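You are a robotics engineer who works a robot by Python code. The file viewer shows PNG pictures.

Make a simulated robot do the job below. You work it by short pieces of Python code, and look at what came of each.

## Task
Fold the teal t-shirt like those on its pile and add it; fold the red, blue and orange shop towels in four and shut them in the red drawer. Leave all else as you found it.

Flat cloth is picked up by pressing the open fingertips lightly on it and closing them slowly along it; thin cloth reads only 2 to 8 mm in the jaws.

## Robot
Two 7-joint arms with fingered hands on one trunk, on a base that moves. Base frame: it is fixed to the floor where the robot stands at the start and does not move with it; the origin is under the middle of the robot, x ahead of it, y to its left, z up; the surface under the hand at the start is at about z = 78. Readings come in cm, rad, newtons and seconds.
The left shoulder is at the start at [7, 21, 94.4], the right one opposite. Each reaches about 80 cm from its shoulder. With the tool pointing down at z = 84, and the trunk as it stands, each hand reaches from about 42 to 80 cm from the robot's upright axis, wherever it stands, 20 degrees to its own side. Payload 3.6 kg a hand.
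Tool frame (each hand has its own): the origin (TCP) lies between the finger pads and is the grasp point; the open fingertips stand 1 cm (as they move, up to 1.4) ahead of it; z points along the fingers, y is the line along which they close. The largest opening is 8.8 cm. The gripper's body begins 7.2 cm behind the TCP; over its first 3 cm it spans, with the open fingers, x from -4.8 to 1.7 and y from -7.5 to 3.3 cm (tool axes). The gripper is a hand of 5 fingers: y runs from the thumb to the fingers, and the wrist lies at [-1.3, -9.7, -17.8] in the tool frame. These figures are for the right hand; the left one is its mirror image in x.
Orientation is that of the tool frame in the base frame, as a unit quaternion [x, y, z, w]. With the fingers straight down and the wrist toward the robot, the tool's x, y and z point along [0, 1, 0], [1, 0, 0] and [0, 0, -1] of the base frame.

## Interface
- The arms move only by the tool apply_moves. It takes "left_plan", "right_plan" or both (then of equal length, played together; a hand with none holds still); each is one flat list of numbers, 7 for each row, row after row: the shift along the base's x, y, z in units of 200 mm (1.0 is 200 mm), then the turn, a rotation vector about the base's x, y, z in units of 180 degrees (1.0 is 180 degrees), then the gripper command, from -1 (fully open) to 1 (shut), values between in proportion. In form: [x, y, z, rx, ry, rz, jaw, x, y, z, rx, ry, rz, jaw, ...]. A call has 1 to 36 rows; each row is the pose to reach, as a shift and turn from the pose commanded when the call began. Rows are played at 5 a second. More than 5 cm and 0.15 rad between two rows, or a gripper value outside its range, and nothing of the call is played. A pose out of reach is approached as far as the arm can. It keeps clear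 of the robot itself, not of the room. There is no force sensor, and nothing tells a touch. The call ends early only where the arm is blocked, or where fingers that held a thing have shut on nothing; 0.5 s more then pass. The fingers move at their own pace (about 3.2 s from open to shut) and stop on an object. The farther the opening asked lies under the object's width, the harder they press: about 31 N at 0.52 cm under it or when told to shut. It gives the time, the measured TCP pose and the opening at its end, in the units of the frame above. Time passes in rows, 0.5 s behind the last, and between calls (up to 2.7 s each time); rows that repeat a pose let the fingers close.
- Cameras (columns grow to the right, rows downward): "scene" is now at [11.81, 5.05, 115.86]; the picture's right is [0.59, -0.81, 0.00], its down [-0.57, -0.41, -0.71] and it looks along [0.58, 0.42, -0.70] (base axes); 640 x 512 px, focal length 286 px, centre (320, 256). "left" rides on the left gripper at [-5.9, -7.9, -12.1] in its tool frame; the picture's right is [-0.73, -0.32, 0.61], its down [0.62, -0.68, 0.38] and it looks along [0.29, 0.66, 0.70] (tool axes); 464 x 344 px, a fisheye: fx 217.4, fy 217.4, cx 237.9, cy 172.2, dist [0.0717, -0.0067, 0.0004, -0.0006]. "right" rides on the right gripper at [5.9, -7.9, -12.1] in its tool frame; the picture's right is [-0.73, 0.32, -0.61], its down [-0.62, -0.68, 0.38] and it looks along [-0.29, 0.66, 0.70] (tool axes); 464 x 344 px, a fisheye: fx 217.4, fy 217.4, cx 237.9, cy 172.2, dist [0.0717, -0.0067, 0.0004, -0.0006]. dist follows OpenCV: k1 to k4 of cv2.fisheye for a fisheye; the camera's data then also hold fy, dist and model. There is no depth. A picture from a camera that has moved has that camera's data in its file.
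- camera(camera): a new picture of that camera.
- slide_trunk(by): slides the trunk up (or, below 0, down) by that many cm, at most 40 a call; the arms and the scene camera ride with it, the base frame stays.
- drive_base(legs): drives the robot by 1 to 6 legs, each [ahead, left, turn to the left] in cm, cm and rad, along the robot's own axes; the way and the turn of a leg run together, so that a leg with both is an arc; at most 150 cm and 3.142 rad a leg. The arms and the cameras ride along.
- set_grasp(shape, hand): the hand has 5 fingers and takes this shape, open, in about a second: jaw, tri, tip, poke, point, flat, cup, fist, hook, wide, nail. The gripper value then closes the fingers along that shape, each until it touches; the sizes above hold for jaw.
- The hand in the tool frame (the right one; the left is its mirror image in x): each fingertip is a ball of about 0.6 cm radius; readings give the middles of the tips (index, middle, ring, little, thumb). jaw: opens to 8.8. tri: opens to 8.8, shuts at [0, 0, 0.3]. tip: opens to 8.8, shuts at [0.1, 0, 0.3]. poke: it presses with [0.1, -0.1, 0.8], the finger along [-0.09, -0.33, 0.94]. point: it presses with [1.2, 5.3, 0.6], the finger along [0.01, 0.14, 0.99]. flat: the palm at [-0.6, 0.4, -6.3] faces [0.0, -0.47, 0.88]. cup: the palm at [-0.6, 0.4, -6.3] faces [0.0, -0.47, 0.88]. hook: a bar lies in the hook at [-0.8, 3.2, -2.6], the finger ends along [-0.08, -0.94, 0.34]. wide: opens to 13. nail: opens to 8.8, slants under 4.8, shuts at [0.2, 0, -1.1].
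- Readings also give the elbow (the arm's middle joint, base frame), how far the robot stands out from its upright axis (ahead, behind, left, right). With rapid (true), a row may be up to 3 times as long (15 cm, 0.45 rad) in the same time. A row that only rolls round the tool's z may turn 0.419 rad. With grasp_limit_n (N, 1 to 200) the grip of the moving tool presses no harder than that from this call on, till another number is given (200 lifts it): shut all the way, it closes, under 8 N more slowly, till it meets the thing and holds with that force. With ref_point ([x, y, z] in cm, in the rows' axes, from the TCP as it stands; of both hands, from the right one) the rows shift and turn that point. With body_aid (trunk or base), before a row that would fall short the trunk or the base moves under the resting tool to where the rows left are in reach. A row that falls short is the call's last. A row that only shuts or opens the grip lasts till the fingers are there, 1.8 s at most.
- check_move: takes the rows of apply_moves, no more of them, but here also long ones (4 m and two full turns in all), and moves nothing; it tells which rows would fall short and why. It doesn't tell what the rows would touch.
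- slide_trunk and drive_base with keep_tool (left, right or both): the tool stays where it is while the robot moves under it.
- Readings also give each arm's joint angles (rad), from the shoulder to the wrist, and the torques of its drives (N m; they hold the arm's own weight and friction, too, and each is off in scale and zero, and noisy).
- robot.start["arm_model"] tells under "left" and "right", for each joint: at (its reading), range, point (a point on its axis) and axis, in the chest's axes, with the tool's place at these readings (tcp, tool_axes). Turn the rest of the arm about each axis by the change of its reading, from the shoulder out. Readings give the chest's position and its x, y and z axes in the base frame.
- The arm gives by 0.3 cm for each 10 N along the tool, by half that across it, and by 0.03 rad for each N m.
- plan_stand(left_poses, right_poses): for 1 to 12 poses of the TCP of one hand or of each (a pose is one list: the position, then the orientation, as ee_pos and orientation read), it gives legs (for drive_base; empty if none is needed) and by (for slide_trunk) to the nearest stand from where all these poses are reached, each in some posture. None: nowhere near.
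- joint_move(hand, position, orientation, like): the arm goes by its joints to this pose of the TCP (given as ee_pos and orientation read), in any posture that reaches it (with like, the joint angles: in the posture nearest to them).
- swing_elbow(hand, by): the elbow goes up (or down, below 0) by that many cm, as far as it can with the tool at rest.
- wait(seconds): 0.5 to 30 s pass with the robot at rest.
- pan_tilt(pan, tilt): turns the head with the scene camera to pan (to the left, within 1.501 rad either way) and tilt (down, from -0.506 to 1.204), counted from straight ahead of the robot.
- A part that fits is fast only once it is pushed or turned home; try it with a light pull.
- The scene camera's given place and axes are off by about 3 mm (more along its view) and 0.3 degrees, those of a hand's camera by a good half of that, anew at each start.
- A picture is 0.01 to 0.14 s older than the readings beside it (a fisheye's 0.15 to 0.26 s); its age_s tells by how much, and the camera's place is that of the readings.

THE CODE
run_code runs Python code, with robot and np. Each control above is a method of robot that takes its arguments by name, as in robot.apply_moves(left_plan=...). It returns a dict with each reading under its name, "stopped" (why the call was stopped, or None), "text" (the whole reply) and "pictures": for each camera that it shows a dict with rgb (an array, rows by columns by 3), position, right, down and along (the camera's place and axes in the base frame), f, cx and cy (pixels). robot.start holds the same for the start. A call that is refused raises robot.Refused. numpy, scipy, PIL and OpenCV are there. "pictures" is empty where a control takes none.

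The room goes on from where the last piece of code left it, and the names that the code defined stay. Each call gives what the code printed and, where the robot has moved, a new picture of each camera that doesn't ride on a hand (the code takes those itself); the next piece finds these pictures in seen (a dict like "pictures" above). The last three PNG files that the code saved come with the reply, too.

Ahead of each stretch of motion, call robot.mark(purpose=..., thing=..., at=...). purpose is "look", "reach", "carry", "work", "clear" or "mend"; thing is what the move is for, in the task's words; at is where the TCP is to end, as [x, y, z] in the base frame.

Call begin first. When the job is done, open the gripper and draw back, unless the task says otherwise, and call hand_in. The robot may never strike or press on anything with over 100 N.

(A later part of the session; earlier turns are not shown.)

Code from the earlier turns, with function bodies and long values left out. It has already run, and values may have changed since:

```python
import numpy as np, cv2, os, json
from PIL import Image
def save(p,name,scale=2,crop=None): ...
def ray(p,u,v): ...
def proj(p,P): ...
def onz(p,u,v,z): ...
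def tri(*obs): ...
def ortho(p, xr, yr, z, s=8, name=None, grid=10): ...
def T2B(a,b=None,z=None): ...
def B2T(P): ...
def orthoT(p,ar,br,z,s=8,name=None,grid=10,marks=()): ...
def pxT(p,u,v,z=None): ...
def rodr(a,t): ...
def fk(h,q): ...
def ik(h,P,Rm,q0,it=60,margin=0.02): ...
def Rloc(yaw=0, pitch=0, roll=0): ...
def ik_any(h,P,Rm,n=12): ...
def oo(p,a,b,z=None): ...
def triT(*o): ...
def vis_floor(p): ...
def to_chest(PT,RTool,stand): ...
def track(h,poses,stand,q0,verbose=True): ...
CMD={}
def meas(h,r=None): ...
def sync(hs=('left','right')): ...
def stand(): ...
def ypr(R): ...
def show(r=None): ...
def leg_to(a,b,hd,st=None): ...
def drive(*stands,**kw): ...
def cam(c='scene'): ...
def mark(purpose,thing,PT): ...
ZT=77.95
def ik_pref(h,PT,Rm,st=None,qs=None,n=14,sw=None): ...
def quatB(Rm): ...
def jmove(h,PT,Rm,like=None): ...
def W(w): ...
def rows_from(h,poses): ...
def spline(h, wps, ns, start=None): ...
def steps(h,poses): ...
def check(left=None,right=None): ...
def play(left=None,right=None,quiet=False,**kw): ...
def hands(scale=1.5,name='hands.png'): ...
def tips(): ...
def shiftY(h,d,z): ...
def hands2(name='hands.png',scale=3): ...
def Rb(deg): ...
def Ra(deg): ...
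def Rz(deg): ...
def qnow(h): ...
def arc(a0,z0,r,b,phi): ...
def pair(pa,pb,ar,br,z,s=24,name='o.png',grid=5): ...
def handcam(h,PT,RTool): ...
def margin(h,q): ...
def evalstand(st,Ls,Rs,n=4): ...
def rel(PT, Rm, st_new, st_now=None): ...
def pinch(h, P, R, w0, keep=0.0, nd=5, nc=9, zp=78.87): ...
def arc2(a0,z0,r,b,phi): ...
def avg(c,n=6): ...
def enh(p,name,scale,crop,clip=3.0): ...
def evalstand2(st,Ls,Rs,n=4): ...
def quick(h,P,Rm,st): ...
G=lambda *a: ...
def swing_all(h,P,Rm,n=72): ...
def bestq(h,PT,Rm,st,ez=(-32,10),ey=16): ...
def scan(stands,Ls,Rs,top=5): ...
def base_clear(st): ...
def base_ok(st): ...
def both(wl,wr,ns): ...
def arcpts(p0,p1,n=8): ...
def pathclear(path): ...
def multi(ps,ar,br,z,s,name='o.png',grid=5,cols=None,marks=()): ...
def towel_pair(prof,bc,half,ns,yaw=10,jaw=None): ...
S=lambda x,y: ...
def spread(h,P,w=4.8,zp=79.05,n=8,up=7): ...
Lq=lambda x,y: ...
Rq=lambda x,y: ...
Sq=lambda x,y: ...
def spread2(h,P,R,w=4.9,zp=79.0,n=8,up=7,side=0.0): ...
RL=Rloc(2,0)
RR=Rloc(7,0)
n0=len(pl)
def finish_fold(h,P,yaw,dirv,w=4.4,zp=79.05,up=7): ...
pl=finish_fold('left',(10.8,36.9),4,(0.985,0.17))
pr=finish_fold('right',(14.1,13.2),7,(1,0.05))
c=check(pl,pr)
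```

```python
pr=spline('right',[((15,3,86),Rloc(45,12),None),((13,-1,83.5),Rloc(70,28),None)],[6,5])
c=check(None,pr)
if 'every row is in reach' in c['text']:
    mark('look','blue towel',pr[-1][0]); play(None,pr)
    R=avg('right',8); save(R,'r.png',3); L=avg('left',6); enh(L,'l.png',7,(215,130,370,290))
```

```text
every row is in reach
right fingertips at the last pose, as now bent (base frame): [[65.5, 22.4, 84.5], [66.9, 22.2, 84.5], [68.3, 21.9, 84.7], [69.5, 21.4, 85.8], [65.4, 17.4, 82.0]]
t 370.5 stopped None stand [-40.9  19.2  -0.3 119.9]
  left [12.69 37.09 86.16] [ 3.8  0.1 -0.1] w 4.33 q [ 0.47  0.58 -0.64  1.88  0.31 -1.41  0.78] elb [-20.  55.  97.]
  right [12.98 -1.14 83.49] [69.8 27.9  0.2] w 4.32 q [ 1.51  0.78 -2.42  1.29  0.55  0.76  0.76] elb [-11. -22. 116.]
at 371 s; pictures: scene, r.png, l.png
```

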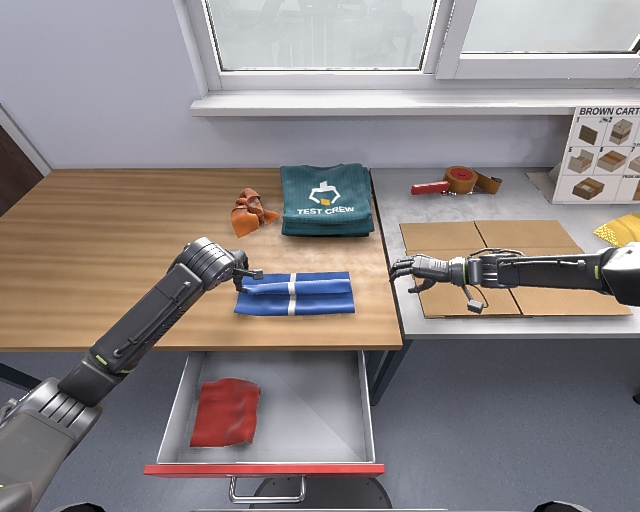

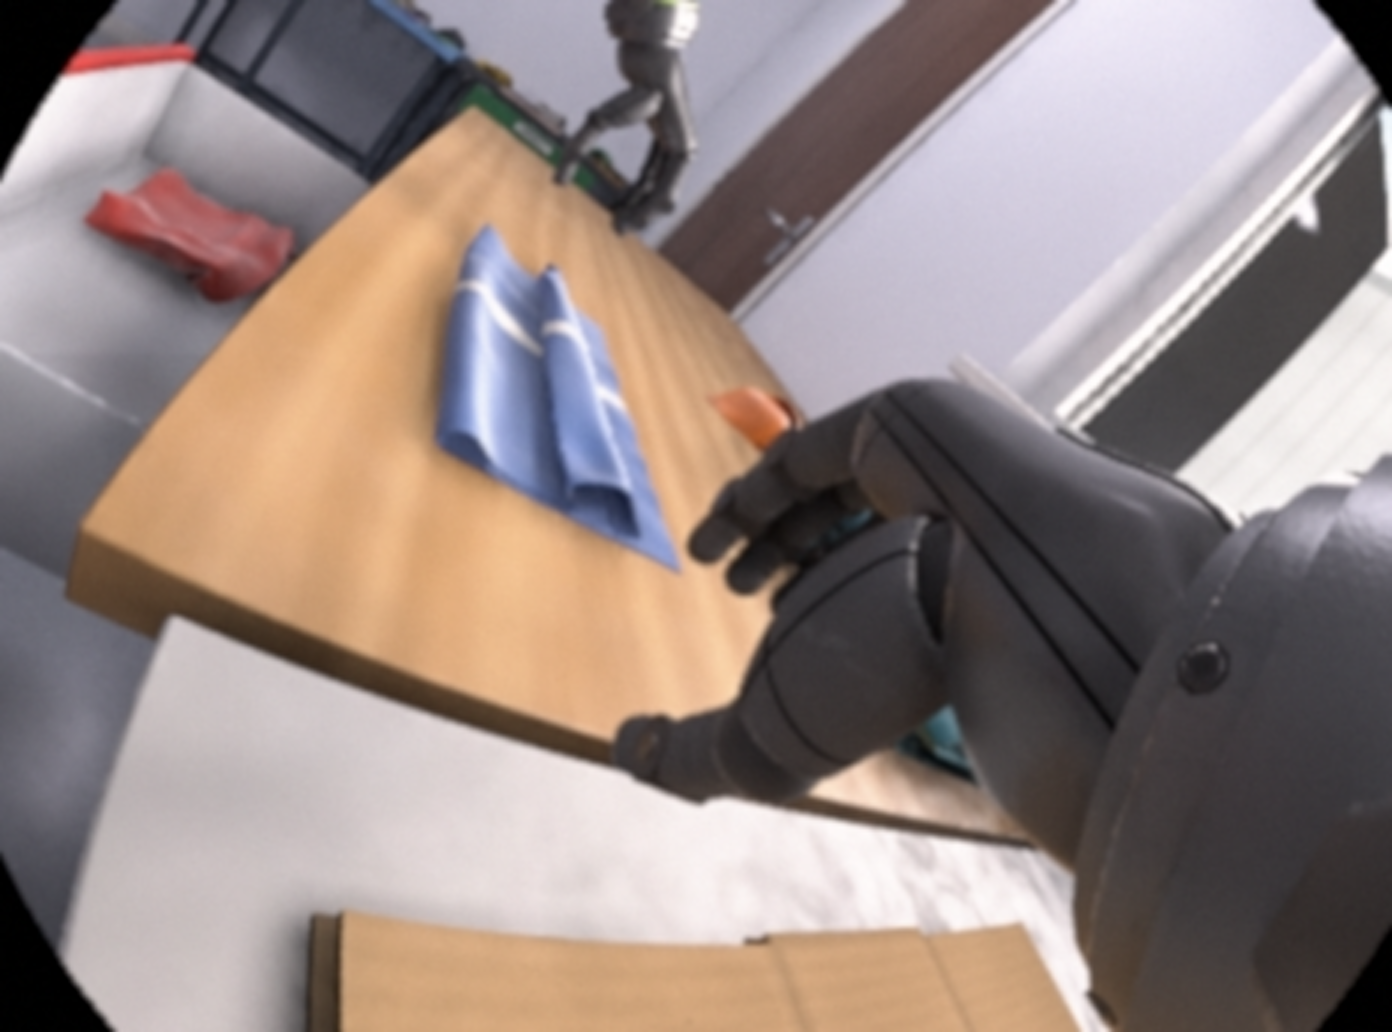

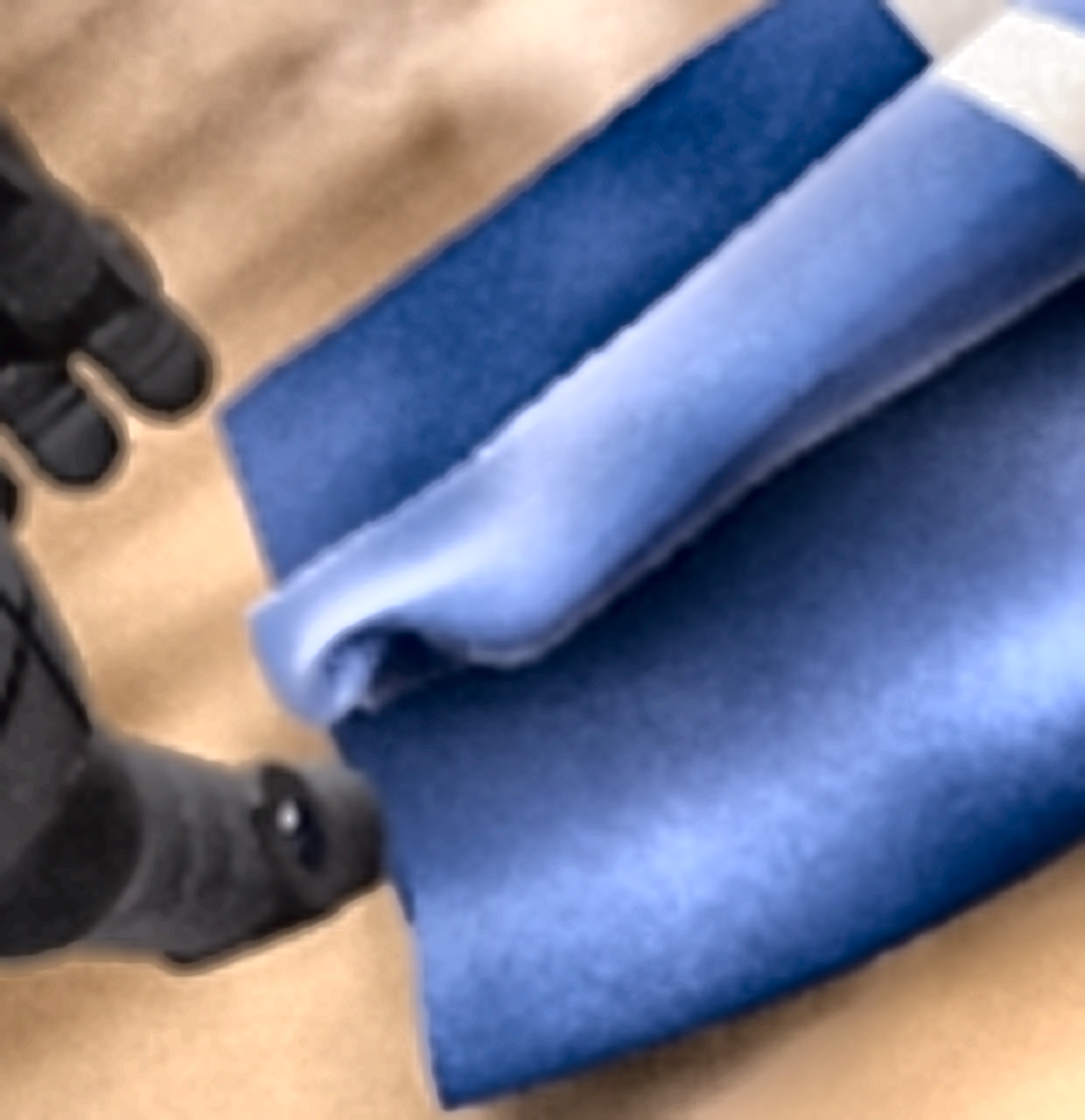

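```python
enh(R,'r.png',11,(135,65,240,200))
```

```text
at 371 s; pictures: r.png
```

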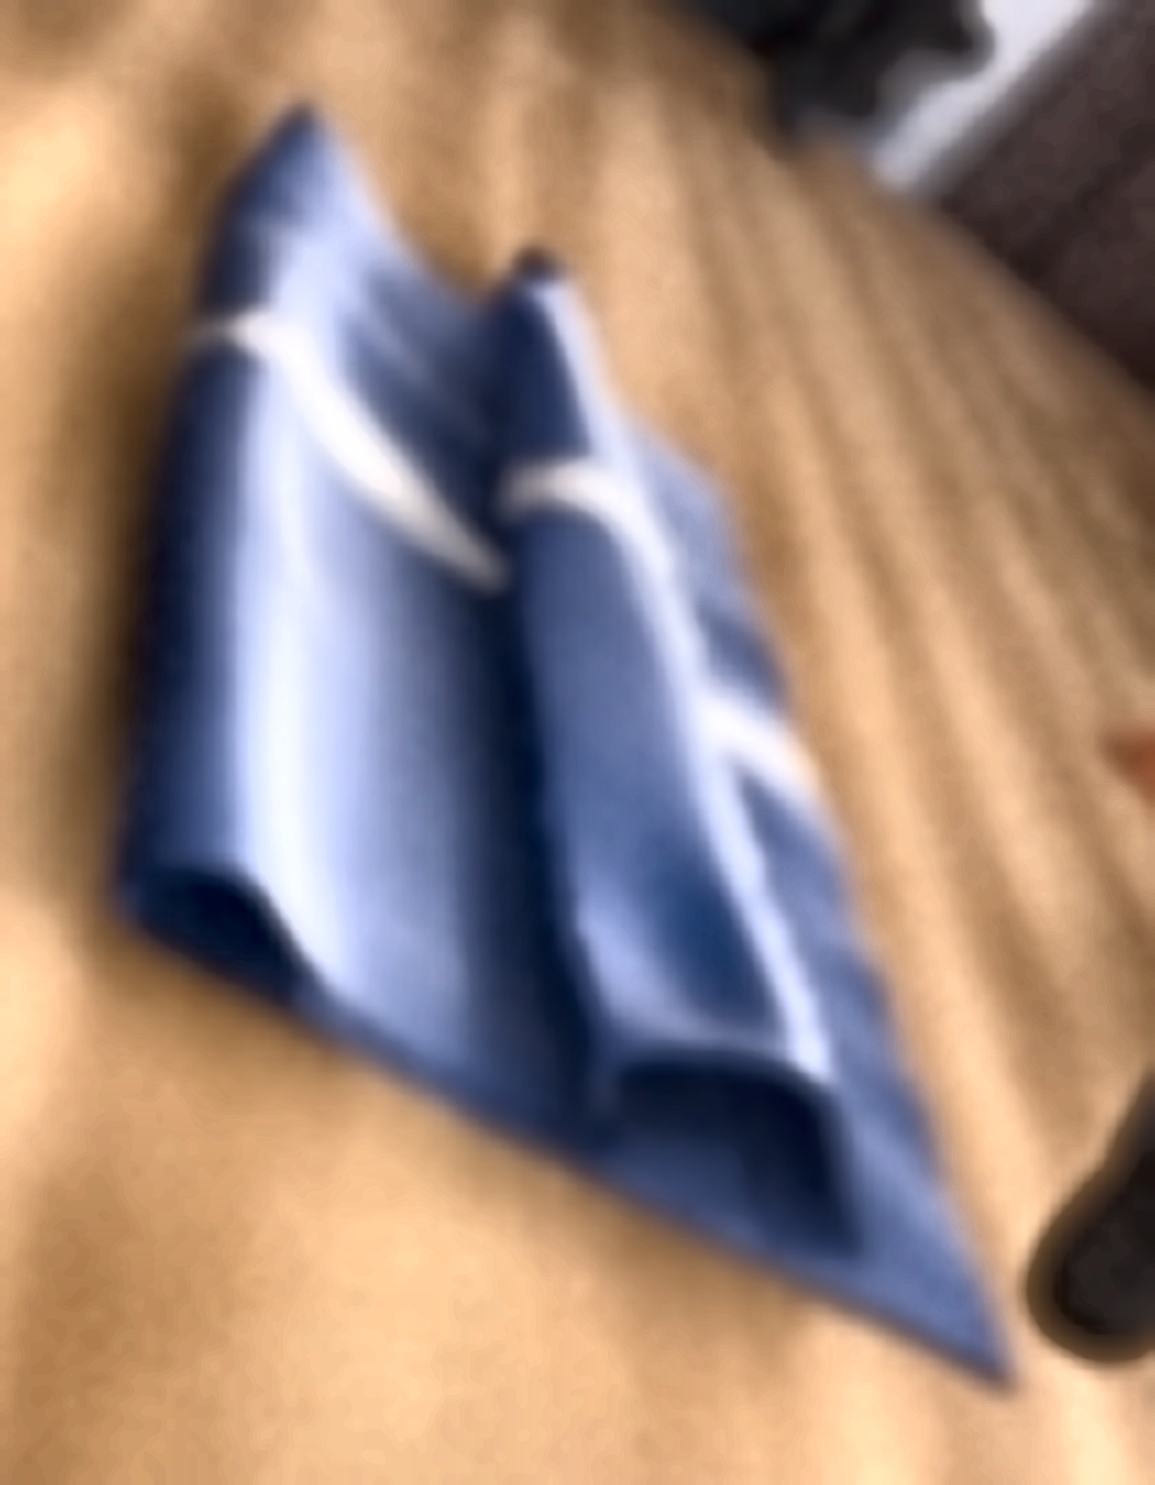

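```python
def sideview(p,b,ar,zr,s,name):
    As=ar[0]+np.arange(int((ar[1]-ar[0])*s))/s; Zs=zr[1]-np.arange(int((zr[1]-zr[0])*s))/s
    Z,A=np.meshgrid(Zs,As,indexing='ij'); P=T2B(np.stack([A,np.full_like(A,b),Z],-1)); uv=proj(p,P).astype(np.float32)
    im=cv2.remap(np.ascontiguousarray(p['rgb']),uv[...,0],uv[...,1],cv2.INTER_CUBIC)
    for x in range(int(np.ceil(ar[0])),int(ar[1])+1): c=int((x-ar[0])*s); cv2.line(im,(c,0),(c,8),(255,255,0),1); cv2.putText(im,str(x),(c+2,20),0,0.45,(255,255,0),1)
    for z in range(int(np.ceil(zr[0])),int(zr[1])+1): r=int((zr[1]-z)*s); cv2.line(im,(0,r),(8,r),(255,255,0),1); cv2.putText(im,str(z),(10,r),0,0.45,(255,255,0),1)
    Image.fromarray(im).save(name)
sideview(R,11.0,(5,24),(76,88),60,'v.png')
```

```text
at 371 s; pictures: v.png
```

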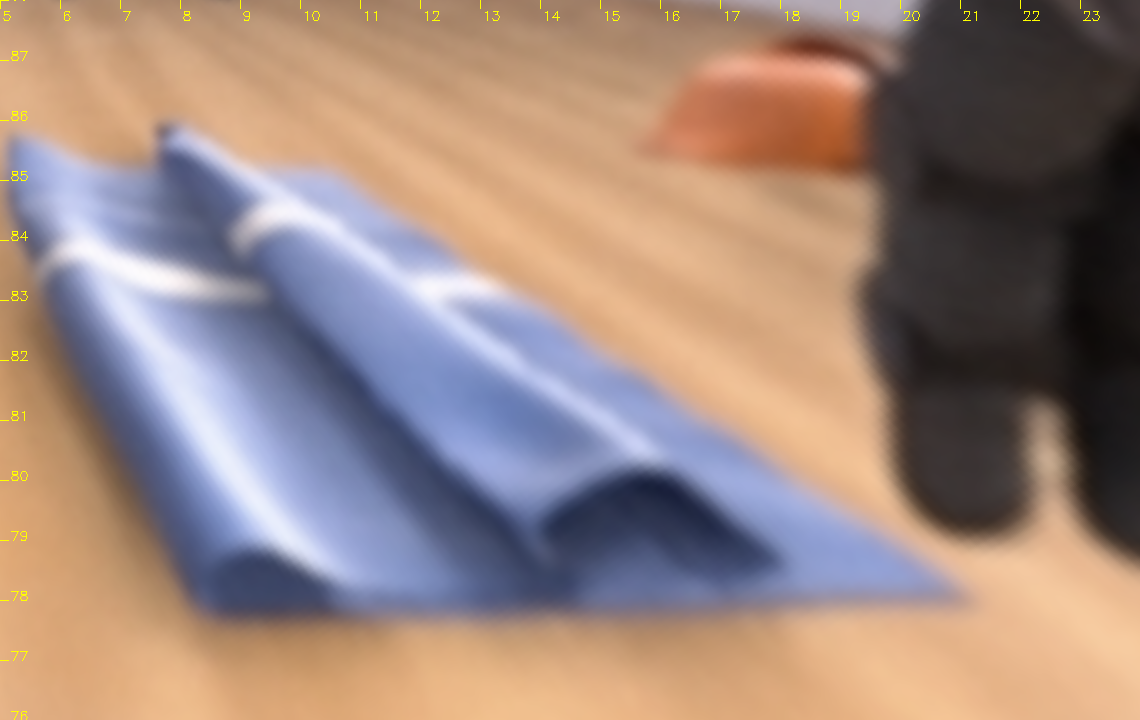

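```python
def smooth(h,th,f0,f1,b,yaw,nin,zp=79.05,up=7,via=None):
    Rm=Rloc(yaw,1.5); P=lambda f,z:np.array([(th+f)/2,b,z]); w=lambda f:W(f-th-1.2)
    fm=f0+0.6
    wp=([via] if via else [])+[(P(f0,82.3),Rm,w(f0)),(P(f0,80.3),None,None),(P(fm,zp),None,w(fm)),(None,None,None),(P(f1,zp),None,w(f1)),(None,None,None),(P(f1,zp+up),None,None)]
    return spline(h,wp,nin+[2,3,1,7,1,4])
pl=smooth('left',11.2,15.8,19.6,34.8,-5,[6,6],via=((13,36.5,85.5),Rloc(0,0),None))
pr=smooth('right',11.8,16.8,20.0,14.2,5,[6,6],via=((14.5,6,85),Rloc(40,12),None))
c=check(pl,pr)
if 'every row is in reach' in c['text']:
    mark('mend','blue towel',pr[-1][0]); play(pl,pr)
    p=avg('scene',4); L=avg('left',3); R=avg('right',3)
    multi([p,L,R],(0,28),(4,44),ZT+0.5,16,'m.png',cols=2); hands2()
```

```text
every row is in reach
left fingertips at the last pose, as now bent (base frame): [[63.0, 55.0, 85.8], [62.8, 56.4, 85.8], [62.6, 57.8, 86.1], [62.6, 59.0, 87.2], [57.2, 54.7, 85.8]]
right fingertips at the last pose, as now bent (base frame): [[67.7, 36.5, 85.8], [68.1, 35.2, 85.8], [68.5, 33.8, 86.0], [69.1, 32.6, 87.1], [62.5, 34.3, 85.8]]
t 377.5 stopped None stand [-40.9  19.2  -0.3 119.9]
  left [15.45 34.76 86.  ] [-5.   1.3 -0.1] w 7.24 q [ 0.62  0.6  -0.79  1.77  0.42 -1.26  0.72] elb [-17.  56. 100.]
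  right [15.92 14.25 86.05] [ 5.1  1.6 -0.1] w 6.92 q [ 1.3   0.47 -1.73  1.65  0.61 -1.11  1.39] elb [ -6. -13. 112.]
at 378 s; pictures: scene, m.png, hands.png
```

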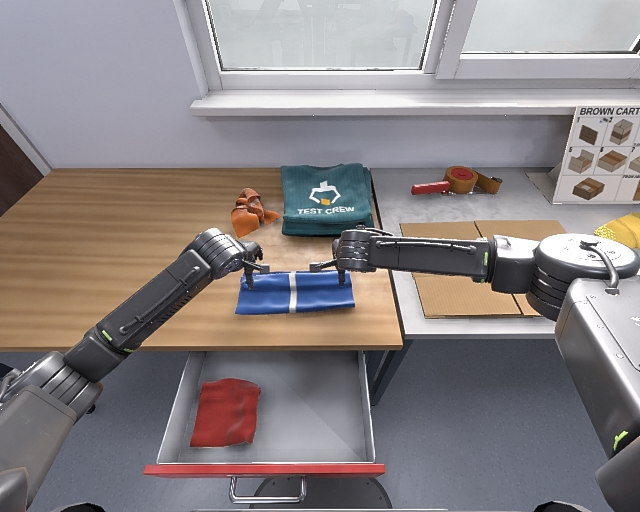

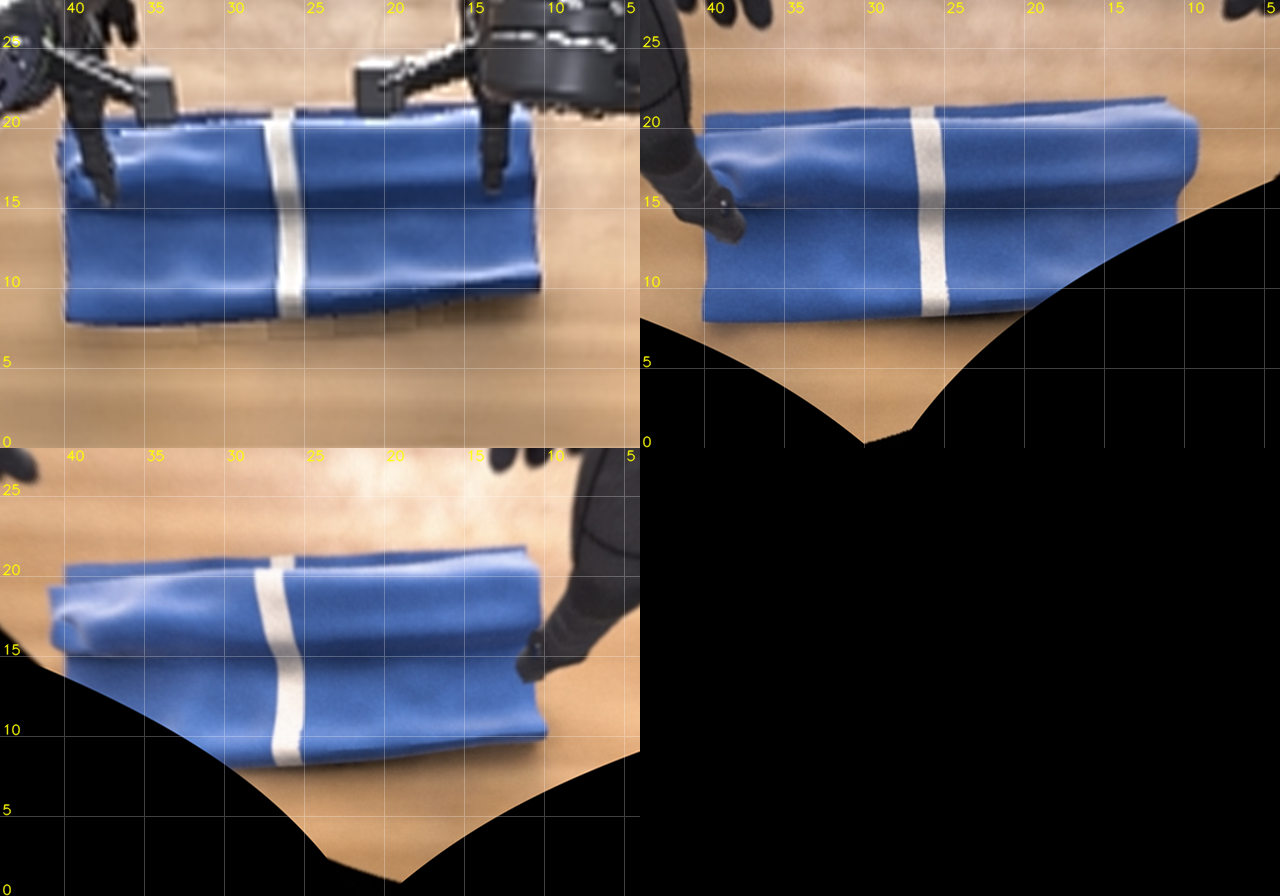

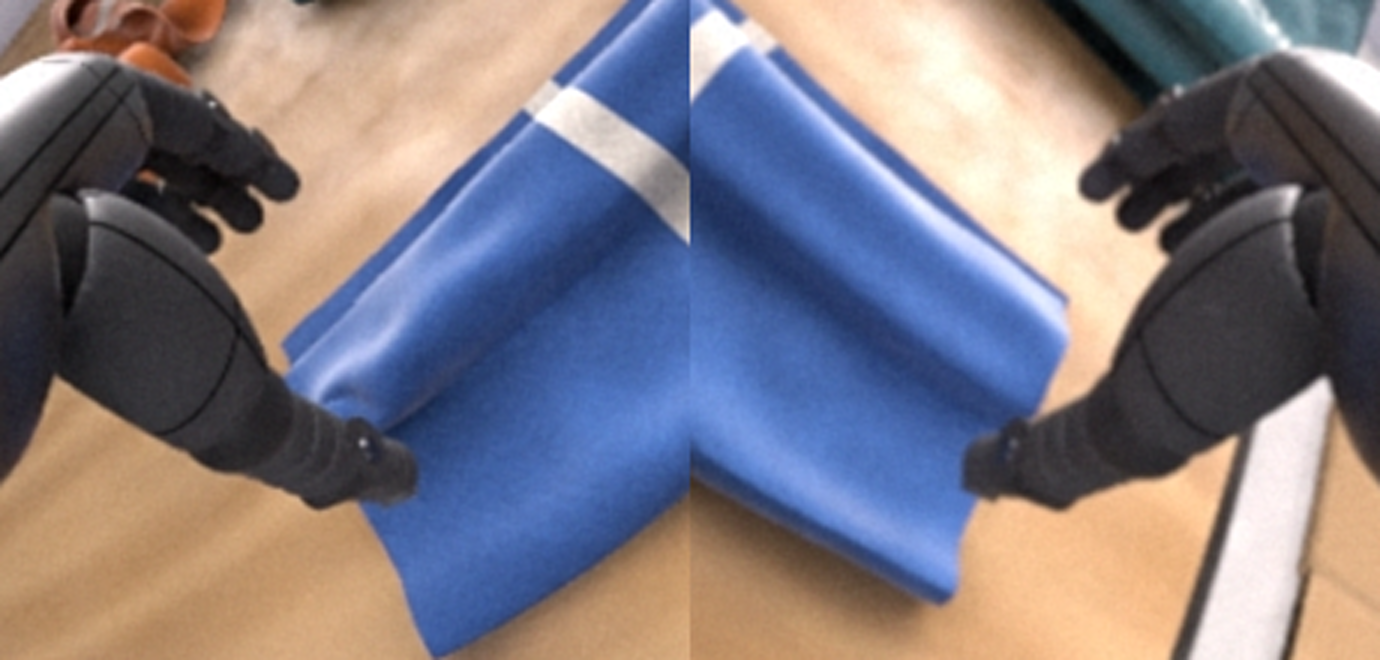

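```python
Rp=Rloc(-87,0); PM=np.array([14.4,25.3])
pl,pr=both([((14.4,25.6,84.5),Rp,W(4.6))],[((12,-16,93),Rloc(10,20),W(4.4))],[12])
s=CMD['left']; CMD['left']=pl[-1]; pp=pinch('left',PM,Rp,4.6,keep=0,nd=3,nc=8,zp=78.85); CMD['left']=s
lift=spline('left',[((14.4,25.3,85),Rp,1),((13,24.5,91),Rp,1),((7,21,97),Rloc(-90,5),1)],[4,4,4],start=pp[-1])
c=check(pl,pr); c2=robot.check_move(left_plan=rows_from('left',pl+pp[:5]+lift)); print(c2['text'].split('\n')[0])
if 'every row is in reach' in c['text'] and 'every row is in reach' in c2['text']:
    mark('reach','blue towel',(*PM,78.85)); play(pl,pr,quiet=True)
    r=play(pp,grasp_limit_n=14)
    if r['left_grip_width']>0.6:
        mark('work','blue towel',lift[-1][0]); play(lift); tips()
    p=avg('scene',3); enh(p,'s.png',6,(225,220,385,360)); hands()
```

```text
every row is in reach
left fingertips at the last pose, as now bent (base frame): [[61.8, 41.7, 84.2], [63.2, 42.1, 84.1], [64.5, 42.5, 84.4], [65.6, 43.1, 85.7], [60.0, 50.0, 84.2]]
right fingertips at the last pose, as now bent (base frame): [[71.4, 6.8, 94.0], [72.0, 5.6, 94.0], [72.5, 4.1, 94.3], [72.5, 2.8, 95.6], [64.5, 3.4, 91.4]]
left hand would fall short: row 29 (row 29: the arm would meet the other arm; short by 1.4 cm and 0.017 rad; the last pose is in reach with the trunk moved by 5.0 cm; with body_aid the robot looks for a place from which the rows are in reach)
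at 378 s; pictures: scene
```

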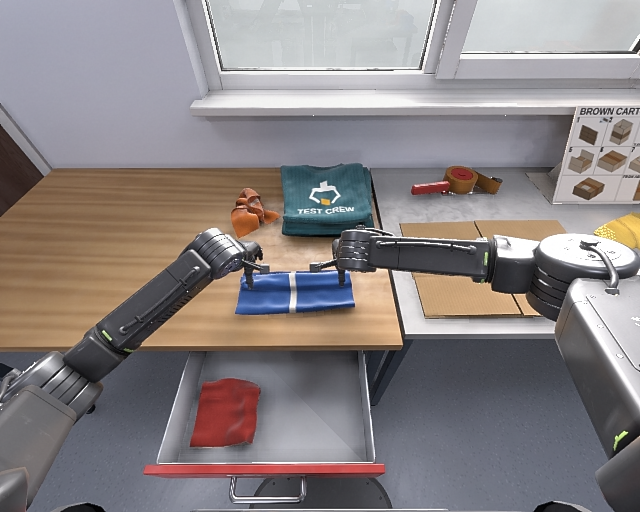

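```python
al=pl+pp[:5]+lift
c2=robot.check_move(left_plan=rows_from('left',al),right_plan=rows_from('right',pr+[pr[-1]]*(len(al)-len(pr)))); print(c2['text'].split('\n')[0])
if 'every row is in reach' in c2['text']:
    mark('reach','blue towel',(*PM,78.85)); play(pl,pr,quiet=True)
    r=play(pp,grasp_limit_n=14)
    if r['left_grip_width']>0.6:
        mark('work','blue towel',lift[-1][0]); play(lift); tips()
    p=avg('scene',3); enh(p,'s.png',6,(225,220,385,360)); hands()
```

```text
every row is in reach
t 387.0 stopped None stand [-40.9  19.2  -0.3 120. ]
  left [14.45 25.2  79.09] [-87.    0.2  -0.1] w 0.88 q [ 0.85  0.36 -0.99  1.08  1.44 -1.13 -1.12] elb [-11.  48. 102.]
  right [ 11.95 -16.06  93.  ] [ 9.9 19.9  0. ] w 4.39 q [ 1.28  1.43 -1.7   1.96  0.39 -0.41  1.15] elb [-27. -32. 118.]
t 390.0 stopped None stand [-40.9  19.2  -0.3 119.9]
  left [ 6.97 20.93 97.02] [-89.9   4.9   0.1] w 0.7 q [ 1.06  0.58 -1.07  1.74  1.57 -1.2  -0.59] elb [-10.  55. 108.]
  right [ 11.99 -16.07  92.98] [ 9.9 19.9  0. ] w 4.39 q [ 1.28  1.43 -1.7   1.96  0.4  -0.41  1.15] elb [-27. -32. 118.]
   left [[-0.43, 1.0, 0.27], [0.88, 0.97, 0.26], [2.27, 0.51, -0.01], [3.63, 0.63, -1.0], [-0.14, -0.31, 0.1]] [13.17, 0.84, 5.07, 1.99, 0.31, 0.39, 0.08]
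   right [[0.5, 2.84, 0.33], [-0.87, 2.79, 0.38], [-2.35, 2.87, -0.07], [-3.61, 3.02, -0.99], [0.01, -2.76, 0.31]] [7.35, 2.0, 4.47, 0.95, -0.34, 0.1, -0.14]
at 392 s; pictures: scene, s.png, hands.png
```

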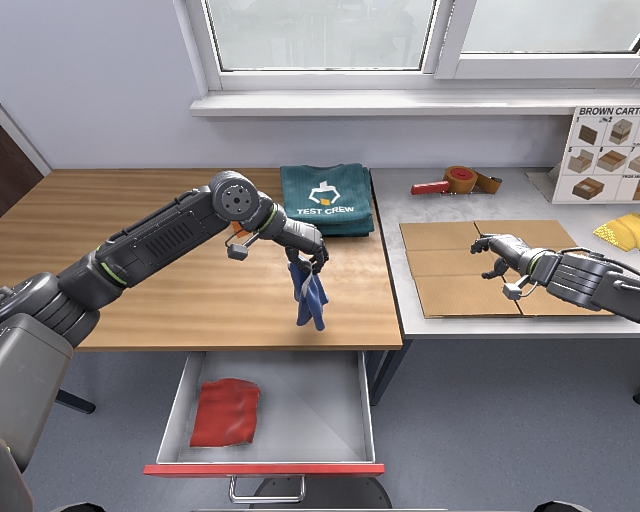

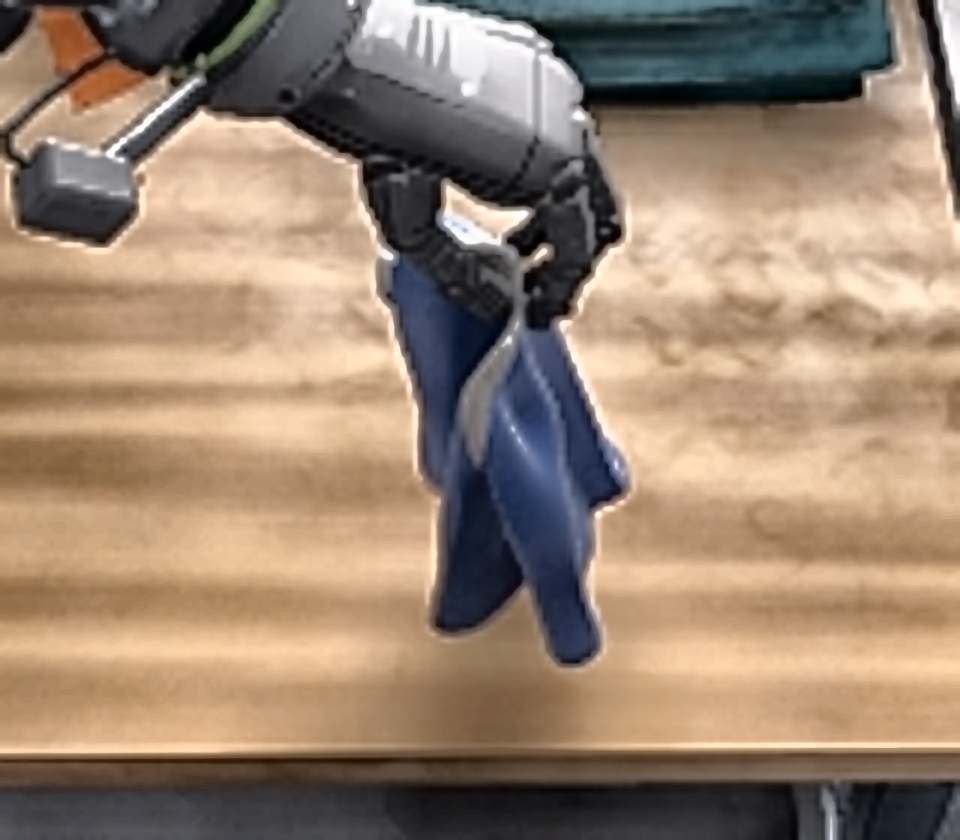

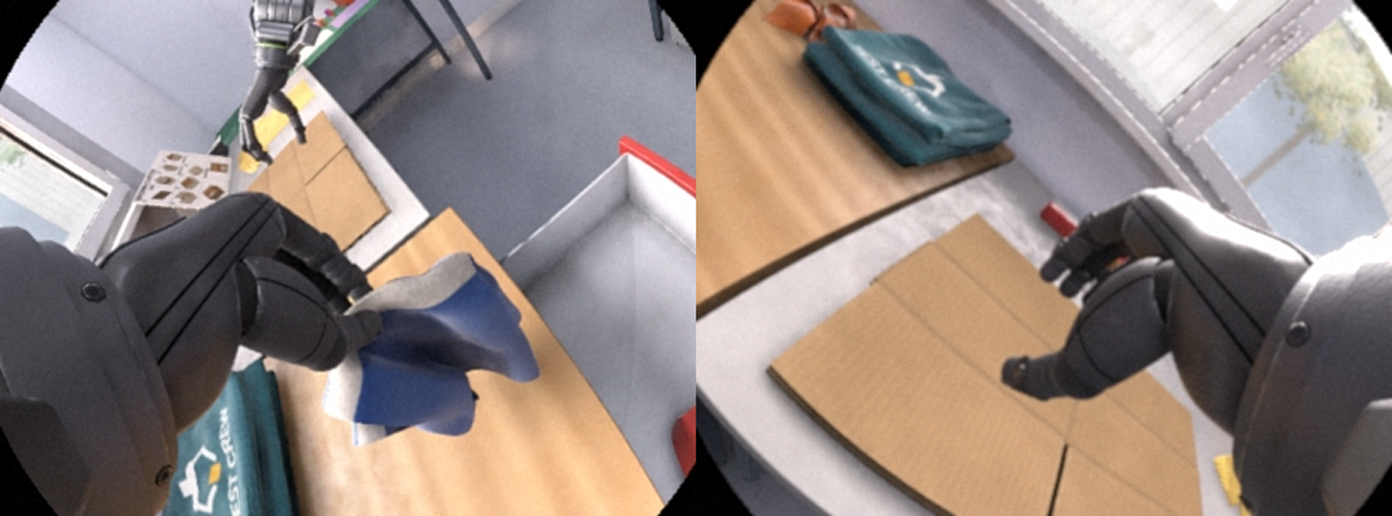

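```python
Y=-90
pl=spline('left',[((-6,11,96),Rloc(Y,14),None),((-10.5,2.0,91),Rloc(Y,24),None),((-10.5,0.8,85.5),Rloc(Y,27),None),((-10.5,3.6,81.5),Rloc(Y,32),None),((-10.5,12.6,78),Rloc(Y,42),None),((-10.5,18.1,76.3),Rloc(Y,45),None)],[6,4,3,3,5,3])
pl2=spline('left',[((-10.5,21,71.5),Rloc(Y,40),None),((-10.5,23.2,68.3),Rloc(Y,34),None),((-10.5,24.0,67.9),Rloc(Y,32),None)],[4,3,2],start=pl[-1])
c=check(pl+pl2)
if 'every row is in reach' in c['text']:
    mark('carry','blue towel',pl2[-1][0]); play(pl); tips()
    p=avg('scene',3); enh(p,'s.png',6,(270,340,430,480)); hands()
```

```text
every row is in reach
left fingertips at the last pose, as now bent (base frame): [[37.1, 37.8, 68.2], [38.3, 38.1, 68.2], [39.5, 39.1, 68.1], [40.7, 39.7, 69.1], [37.1, 39.1, 67.8]]
t 397.9 stopped None stand [-40.9  19.2  -0.3 120. ]
  left [-10.54  18.07  76.33] [-90.   44.9  -0.2] w 0.68 q [ 0.15  0.63 -0.95  1.63  2.25 -0.75 -1.93] elb [-28.  56.  94.]
  right [ 11.98 -16.06  92.98] [ 9.9 19.9  0. ] w 4.39 q [ 1.28  1.43 -1.71  1.96  0.4  -0.41  1.15] elb [-27. -32. 118.]
   left [[-0.43, 1.0, 0.27], [0.88, 0.97, 0.26], [2.27, 0.51, -0.01], [3.63, 0.63, -1.0], [-0.14, -0.31, 0.1]] [5.44, 2.7, 2.06, 4.01, 0.52, -0.19, 0.09]
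   right [[0.5, 2.84, 0.33], [-0.87, 2.79, 0.38], [-2.35, 2.87, -0.07], [-3.61, 3.02, -0.99], [0.01, -2.76, 0.31]] [7.45, 2.54, 4.6, 0.74, -0.32, 0.11, -0.07]
at 398 s; pictures: scene, s.png, hands.png
```

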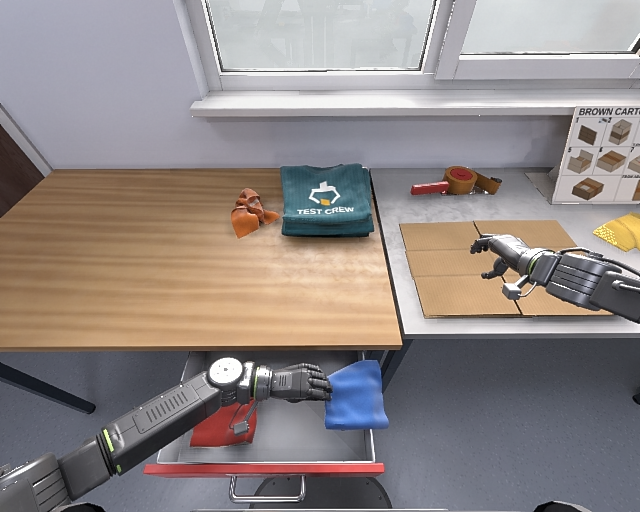

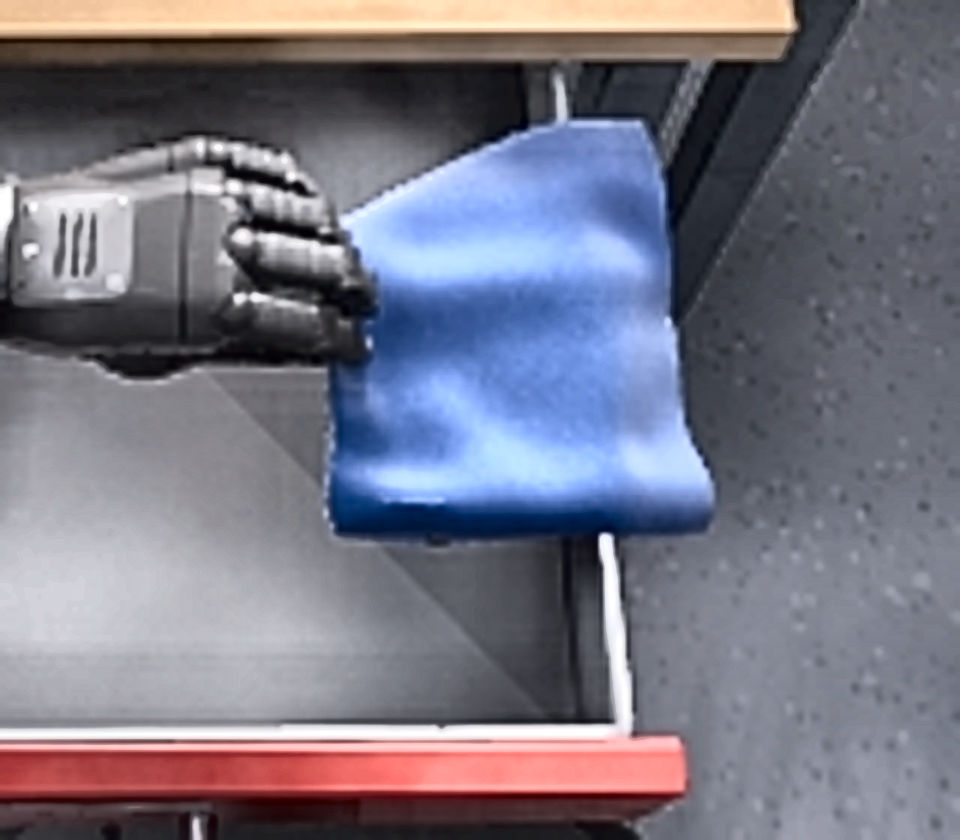

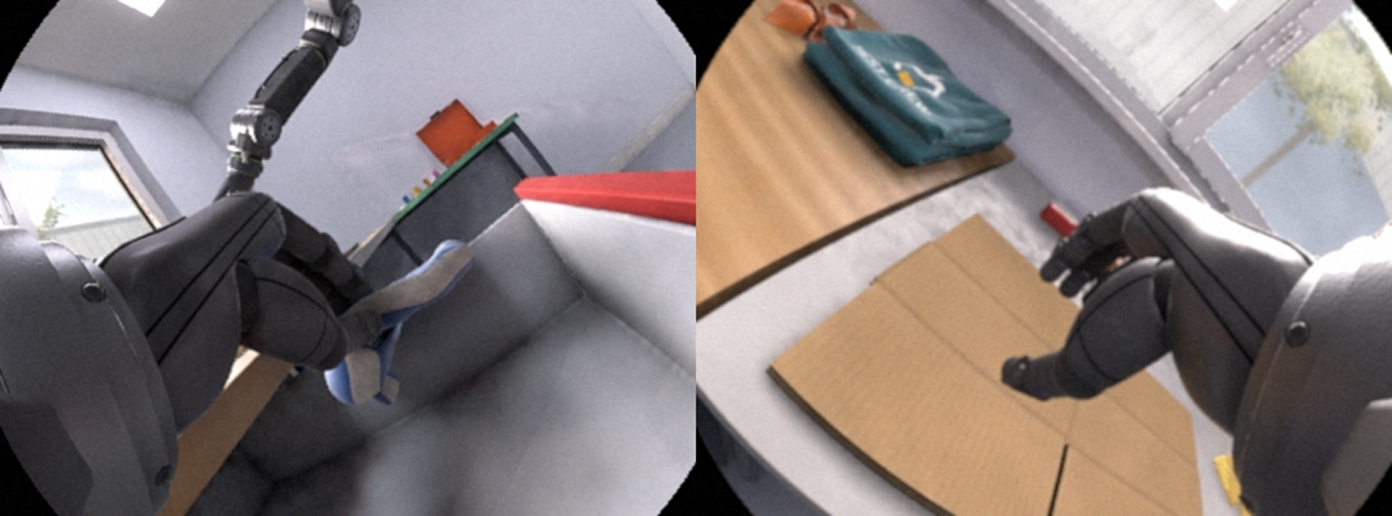

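```python
mark('carry','blue towel',pl2[-1][0]); play(pl2); tips()
p=avg('scene',4); orthoT(p,(-24,4),(4,40),66.3,26,'o.png',5); L=avg('left',3); save(L,'l.png',2)
```

```text
t 400.5 stopped None stand [-40.9  19.2  -0.3 120. ]
  left [-10.58  23.98  67.9 ] [-90.   31.8  -0.3] w 0.68 q [ 0.18  0.66 -1.02  1.44  2.18 -0.74 -1.97] elb [-28.  57.  95.]
  right [ 11.99 -16.04  92.98] [ 9.9 19.9  0. ] w 4.39 q [ 1.28  1.43 -1.71  1.96  0.4  -0.41  1.15] elb [-27. -32. 118.]
   left [[-0.43, 1.0, 0.27], [0.88, 0.97, 0.26], [2.27, 0.51, -0.01], [3.63, 0.63, -1.0], [-0.14, -0.31, 0.1]] [5.85, 4.49, 2.3, 3.68, 0.54, -0.24, 0.08]
   right [[0.5, 2.84, 0.33], [-0.87, 2.79, 0.38], [-2.35, 2.87, -0.07], [-3.61, 3.02, -0.99], [0.01, -2.76, 0.31]] [7.43, 3.08, 4.41, 0.92, -0.31, 0.05, -0.16]
at 400 s; pictures: scene, o.png, l.png
```

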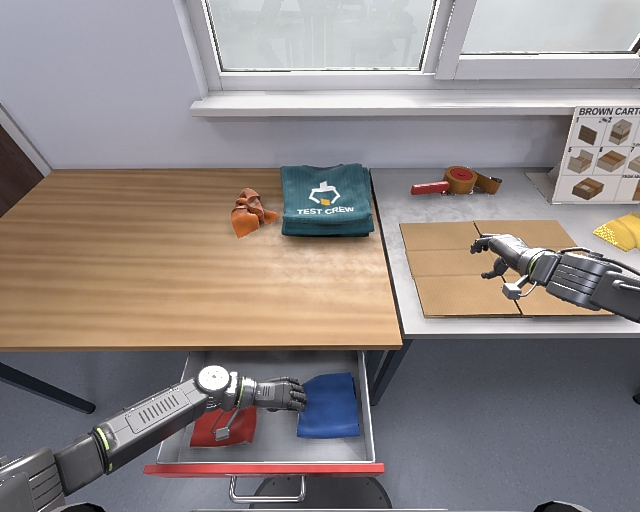

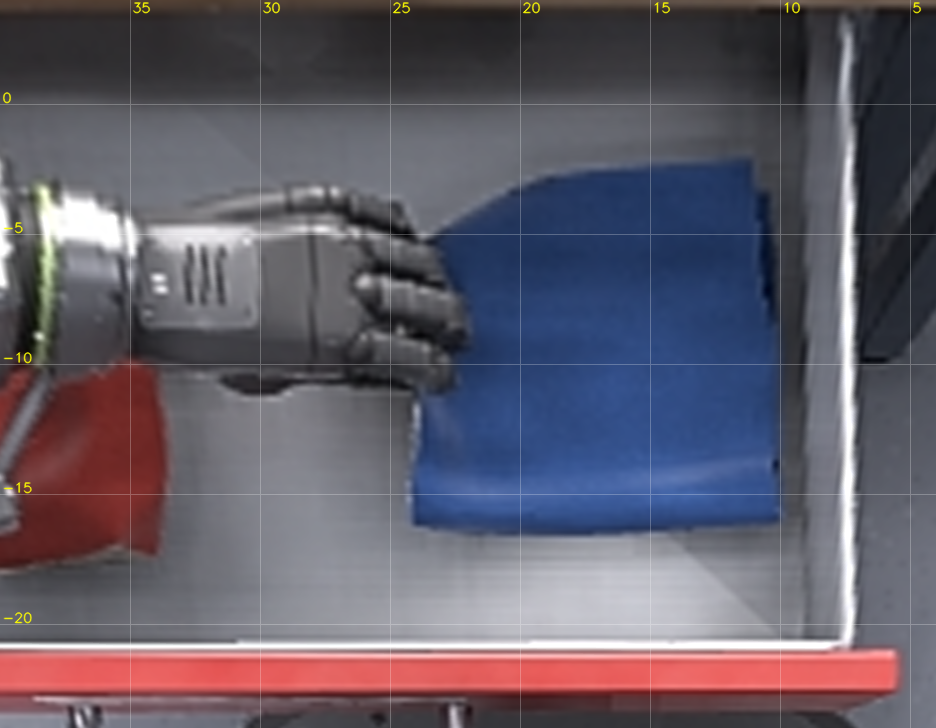

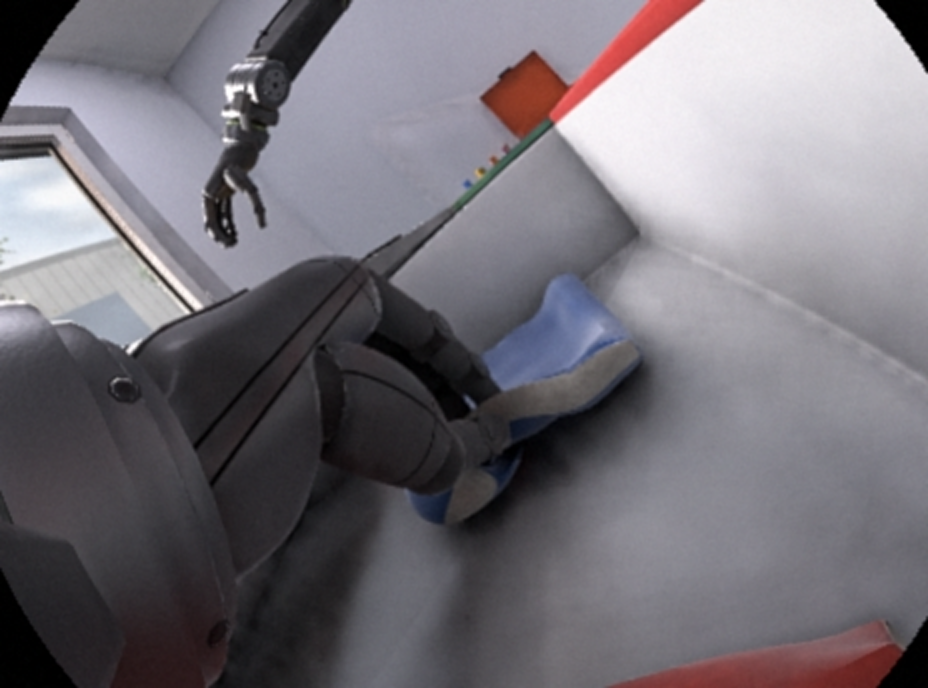

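```python
pl=spline('left',[((-8.3,23.8,70.8),Rloc(Y,30),None),((-8.6,23.7,69.2),None,None),((-11.8,23.5,67.7),None,None)],[3,2,4])
c=check(pl)
if 'every row is in reach' in c['text']:
    mark('carry','blue towel',pl[-1][0]); play(pl)
    p=avg('scene',4); orthoT(p,(-24,4),(4,40),66.3,26,'o.png',5); L=avg('left',3); save(L,'l.png',2)
```

```text
every row is in reach
left fingertips at the last pose, as now bent (base frame): [[35.9, 37.0, 68.0], [37.2, 37.3, 68.0], [38.4, 38.3, 67.9], [39.6, 38.9, 68.9], [35.9, 38.3, 67.6]]
t 402.7 stopped None stand [-40.9  19.2  -0.3 120. ]
  left [-11.83  23.48  67.79] [-90.2  29.8   0.2] w 0.47 q [ 0.16  0.68 -1.04  1.51  2.1  -0.68 -1.91] elb [-28.  57.  95.]
  right [ 11.97 -16.04  92.99] [ 9.9 19.9  0. ] w 4.39 q [ 1.28  1.43 -1.71  1.96  0.4  -0.41  1.15] elb [-27. -32. 118.]
at 403 s; pictures: scene, o.png, l.png
```

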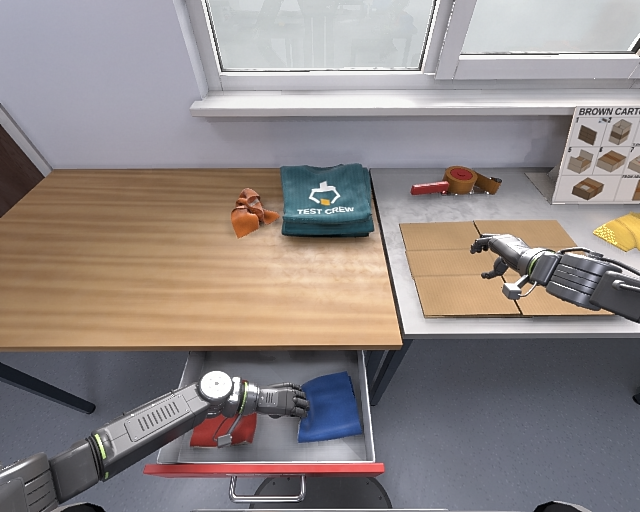

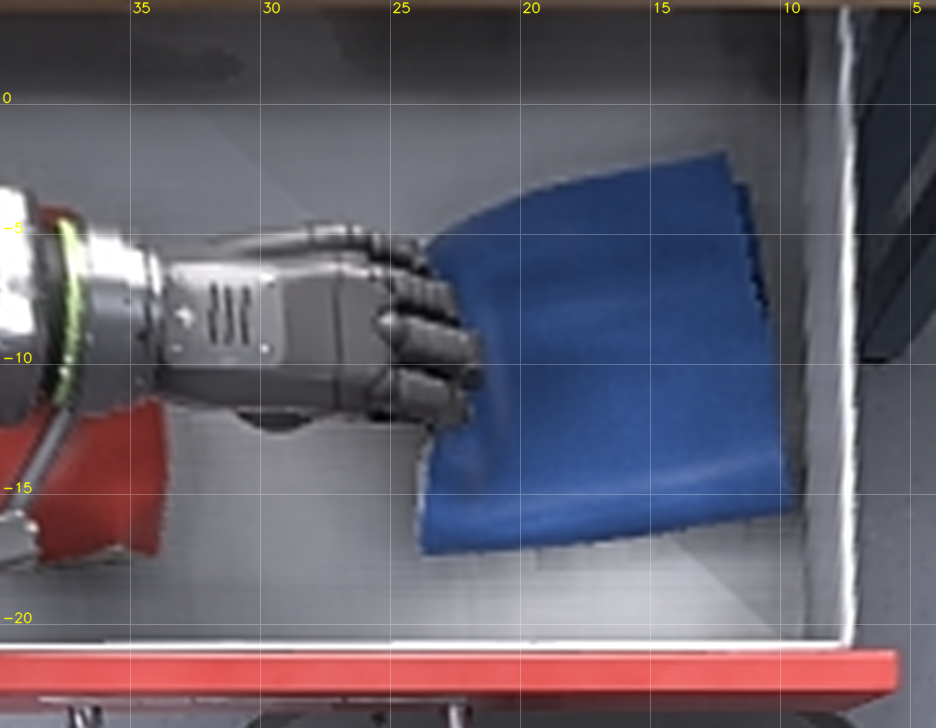

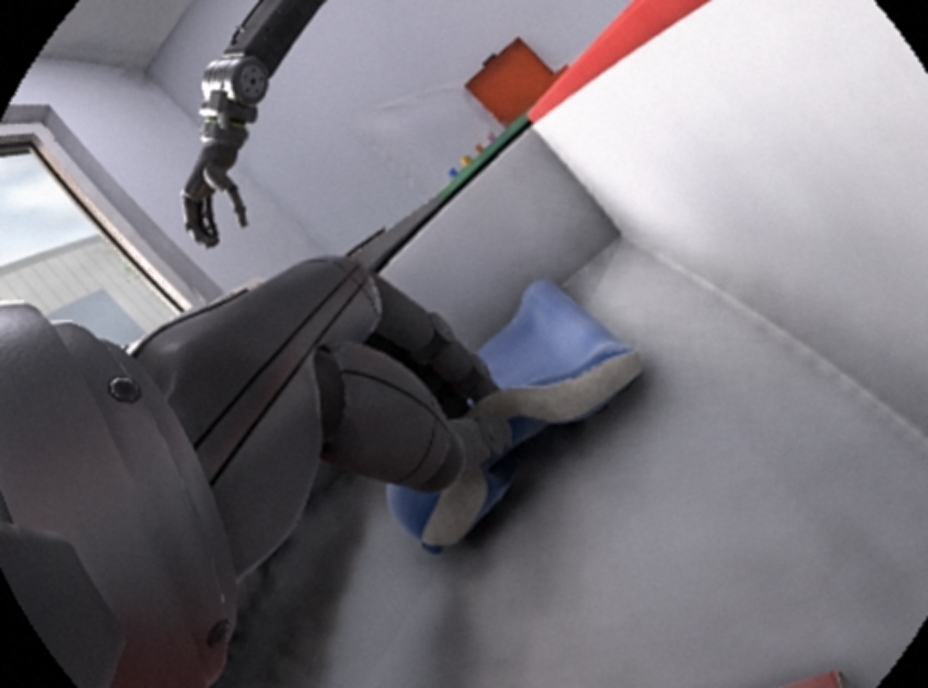

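```python
pl=spline('left',[((-11.6,23.8,67.8),None,W(2.6)),((-11.3,27.0,68.6),Rloc(Y,24),W(3.0)),((-11,29,76),Rloc(-85,18),W(4.0)),((-6,34,87),Rloc(-55,12),W(4.4))],[4,4,4,6])
c=check(pl)
if 'every row is in reach' in c['text']:
    mark('clear','blue towel',pl[-1][0]); play(pl)
    p=avg('scene',4); L=avg('left',3); save(L,'l.png',2); multi([p,L],(-24,4),(4,34),66.5,22,'m.png',cols=2); enh(p,'s.png',14,(222,178,292,248))
```

```text
every row is in reach
left fingertips at the last pose, as now bent (base frame): [[39.9, 48.6, 86.9], [40.7, 49.7, 86.9], [41.2, 51.1, 87.1], [42.0, 52.1, 88.1], [39.1, 49.7, 86.9]]
t 407.4 stopped None stand [-40.9  19.2  -0.3 120. ]
  left [-5.96 34.01 87.09] [-54.8  12.1   0. ] w 4.28 q [ 0.29  1.28 -0.92  2.37  0.8  -0.52  0.16] elb [-29.  69. 110.]
  right [ 11.98 -16.01  92.99] [ 9.9 19.9  0. ] w 4.39 q [ 1.28  1.43 -1.71  1.96  0.4  -0.41  1.15] elb [-27. -32. 118.]
at 407 s; pictures: scene, l.png, m.png, s.png
```

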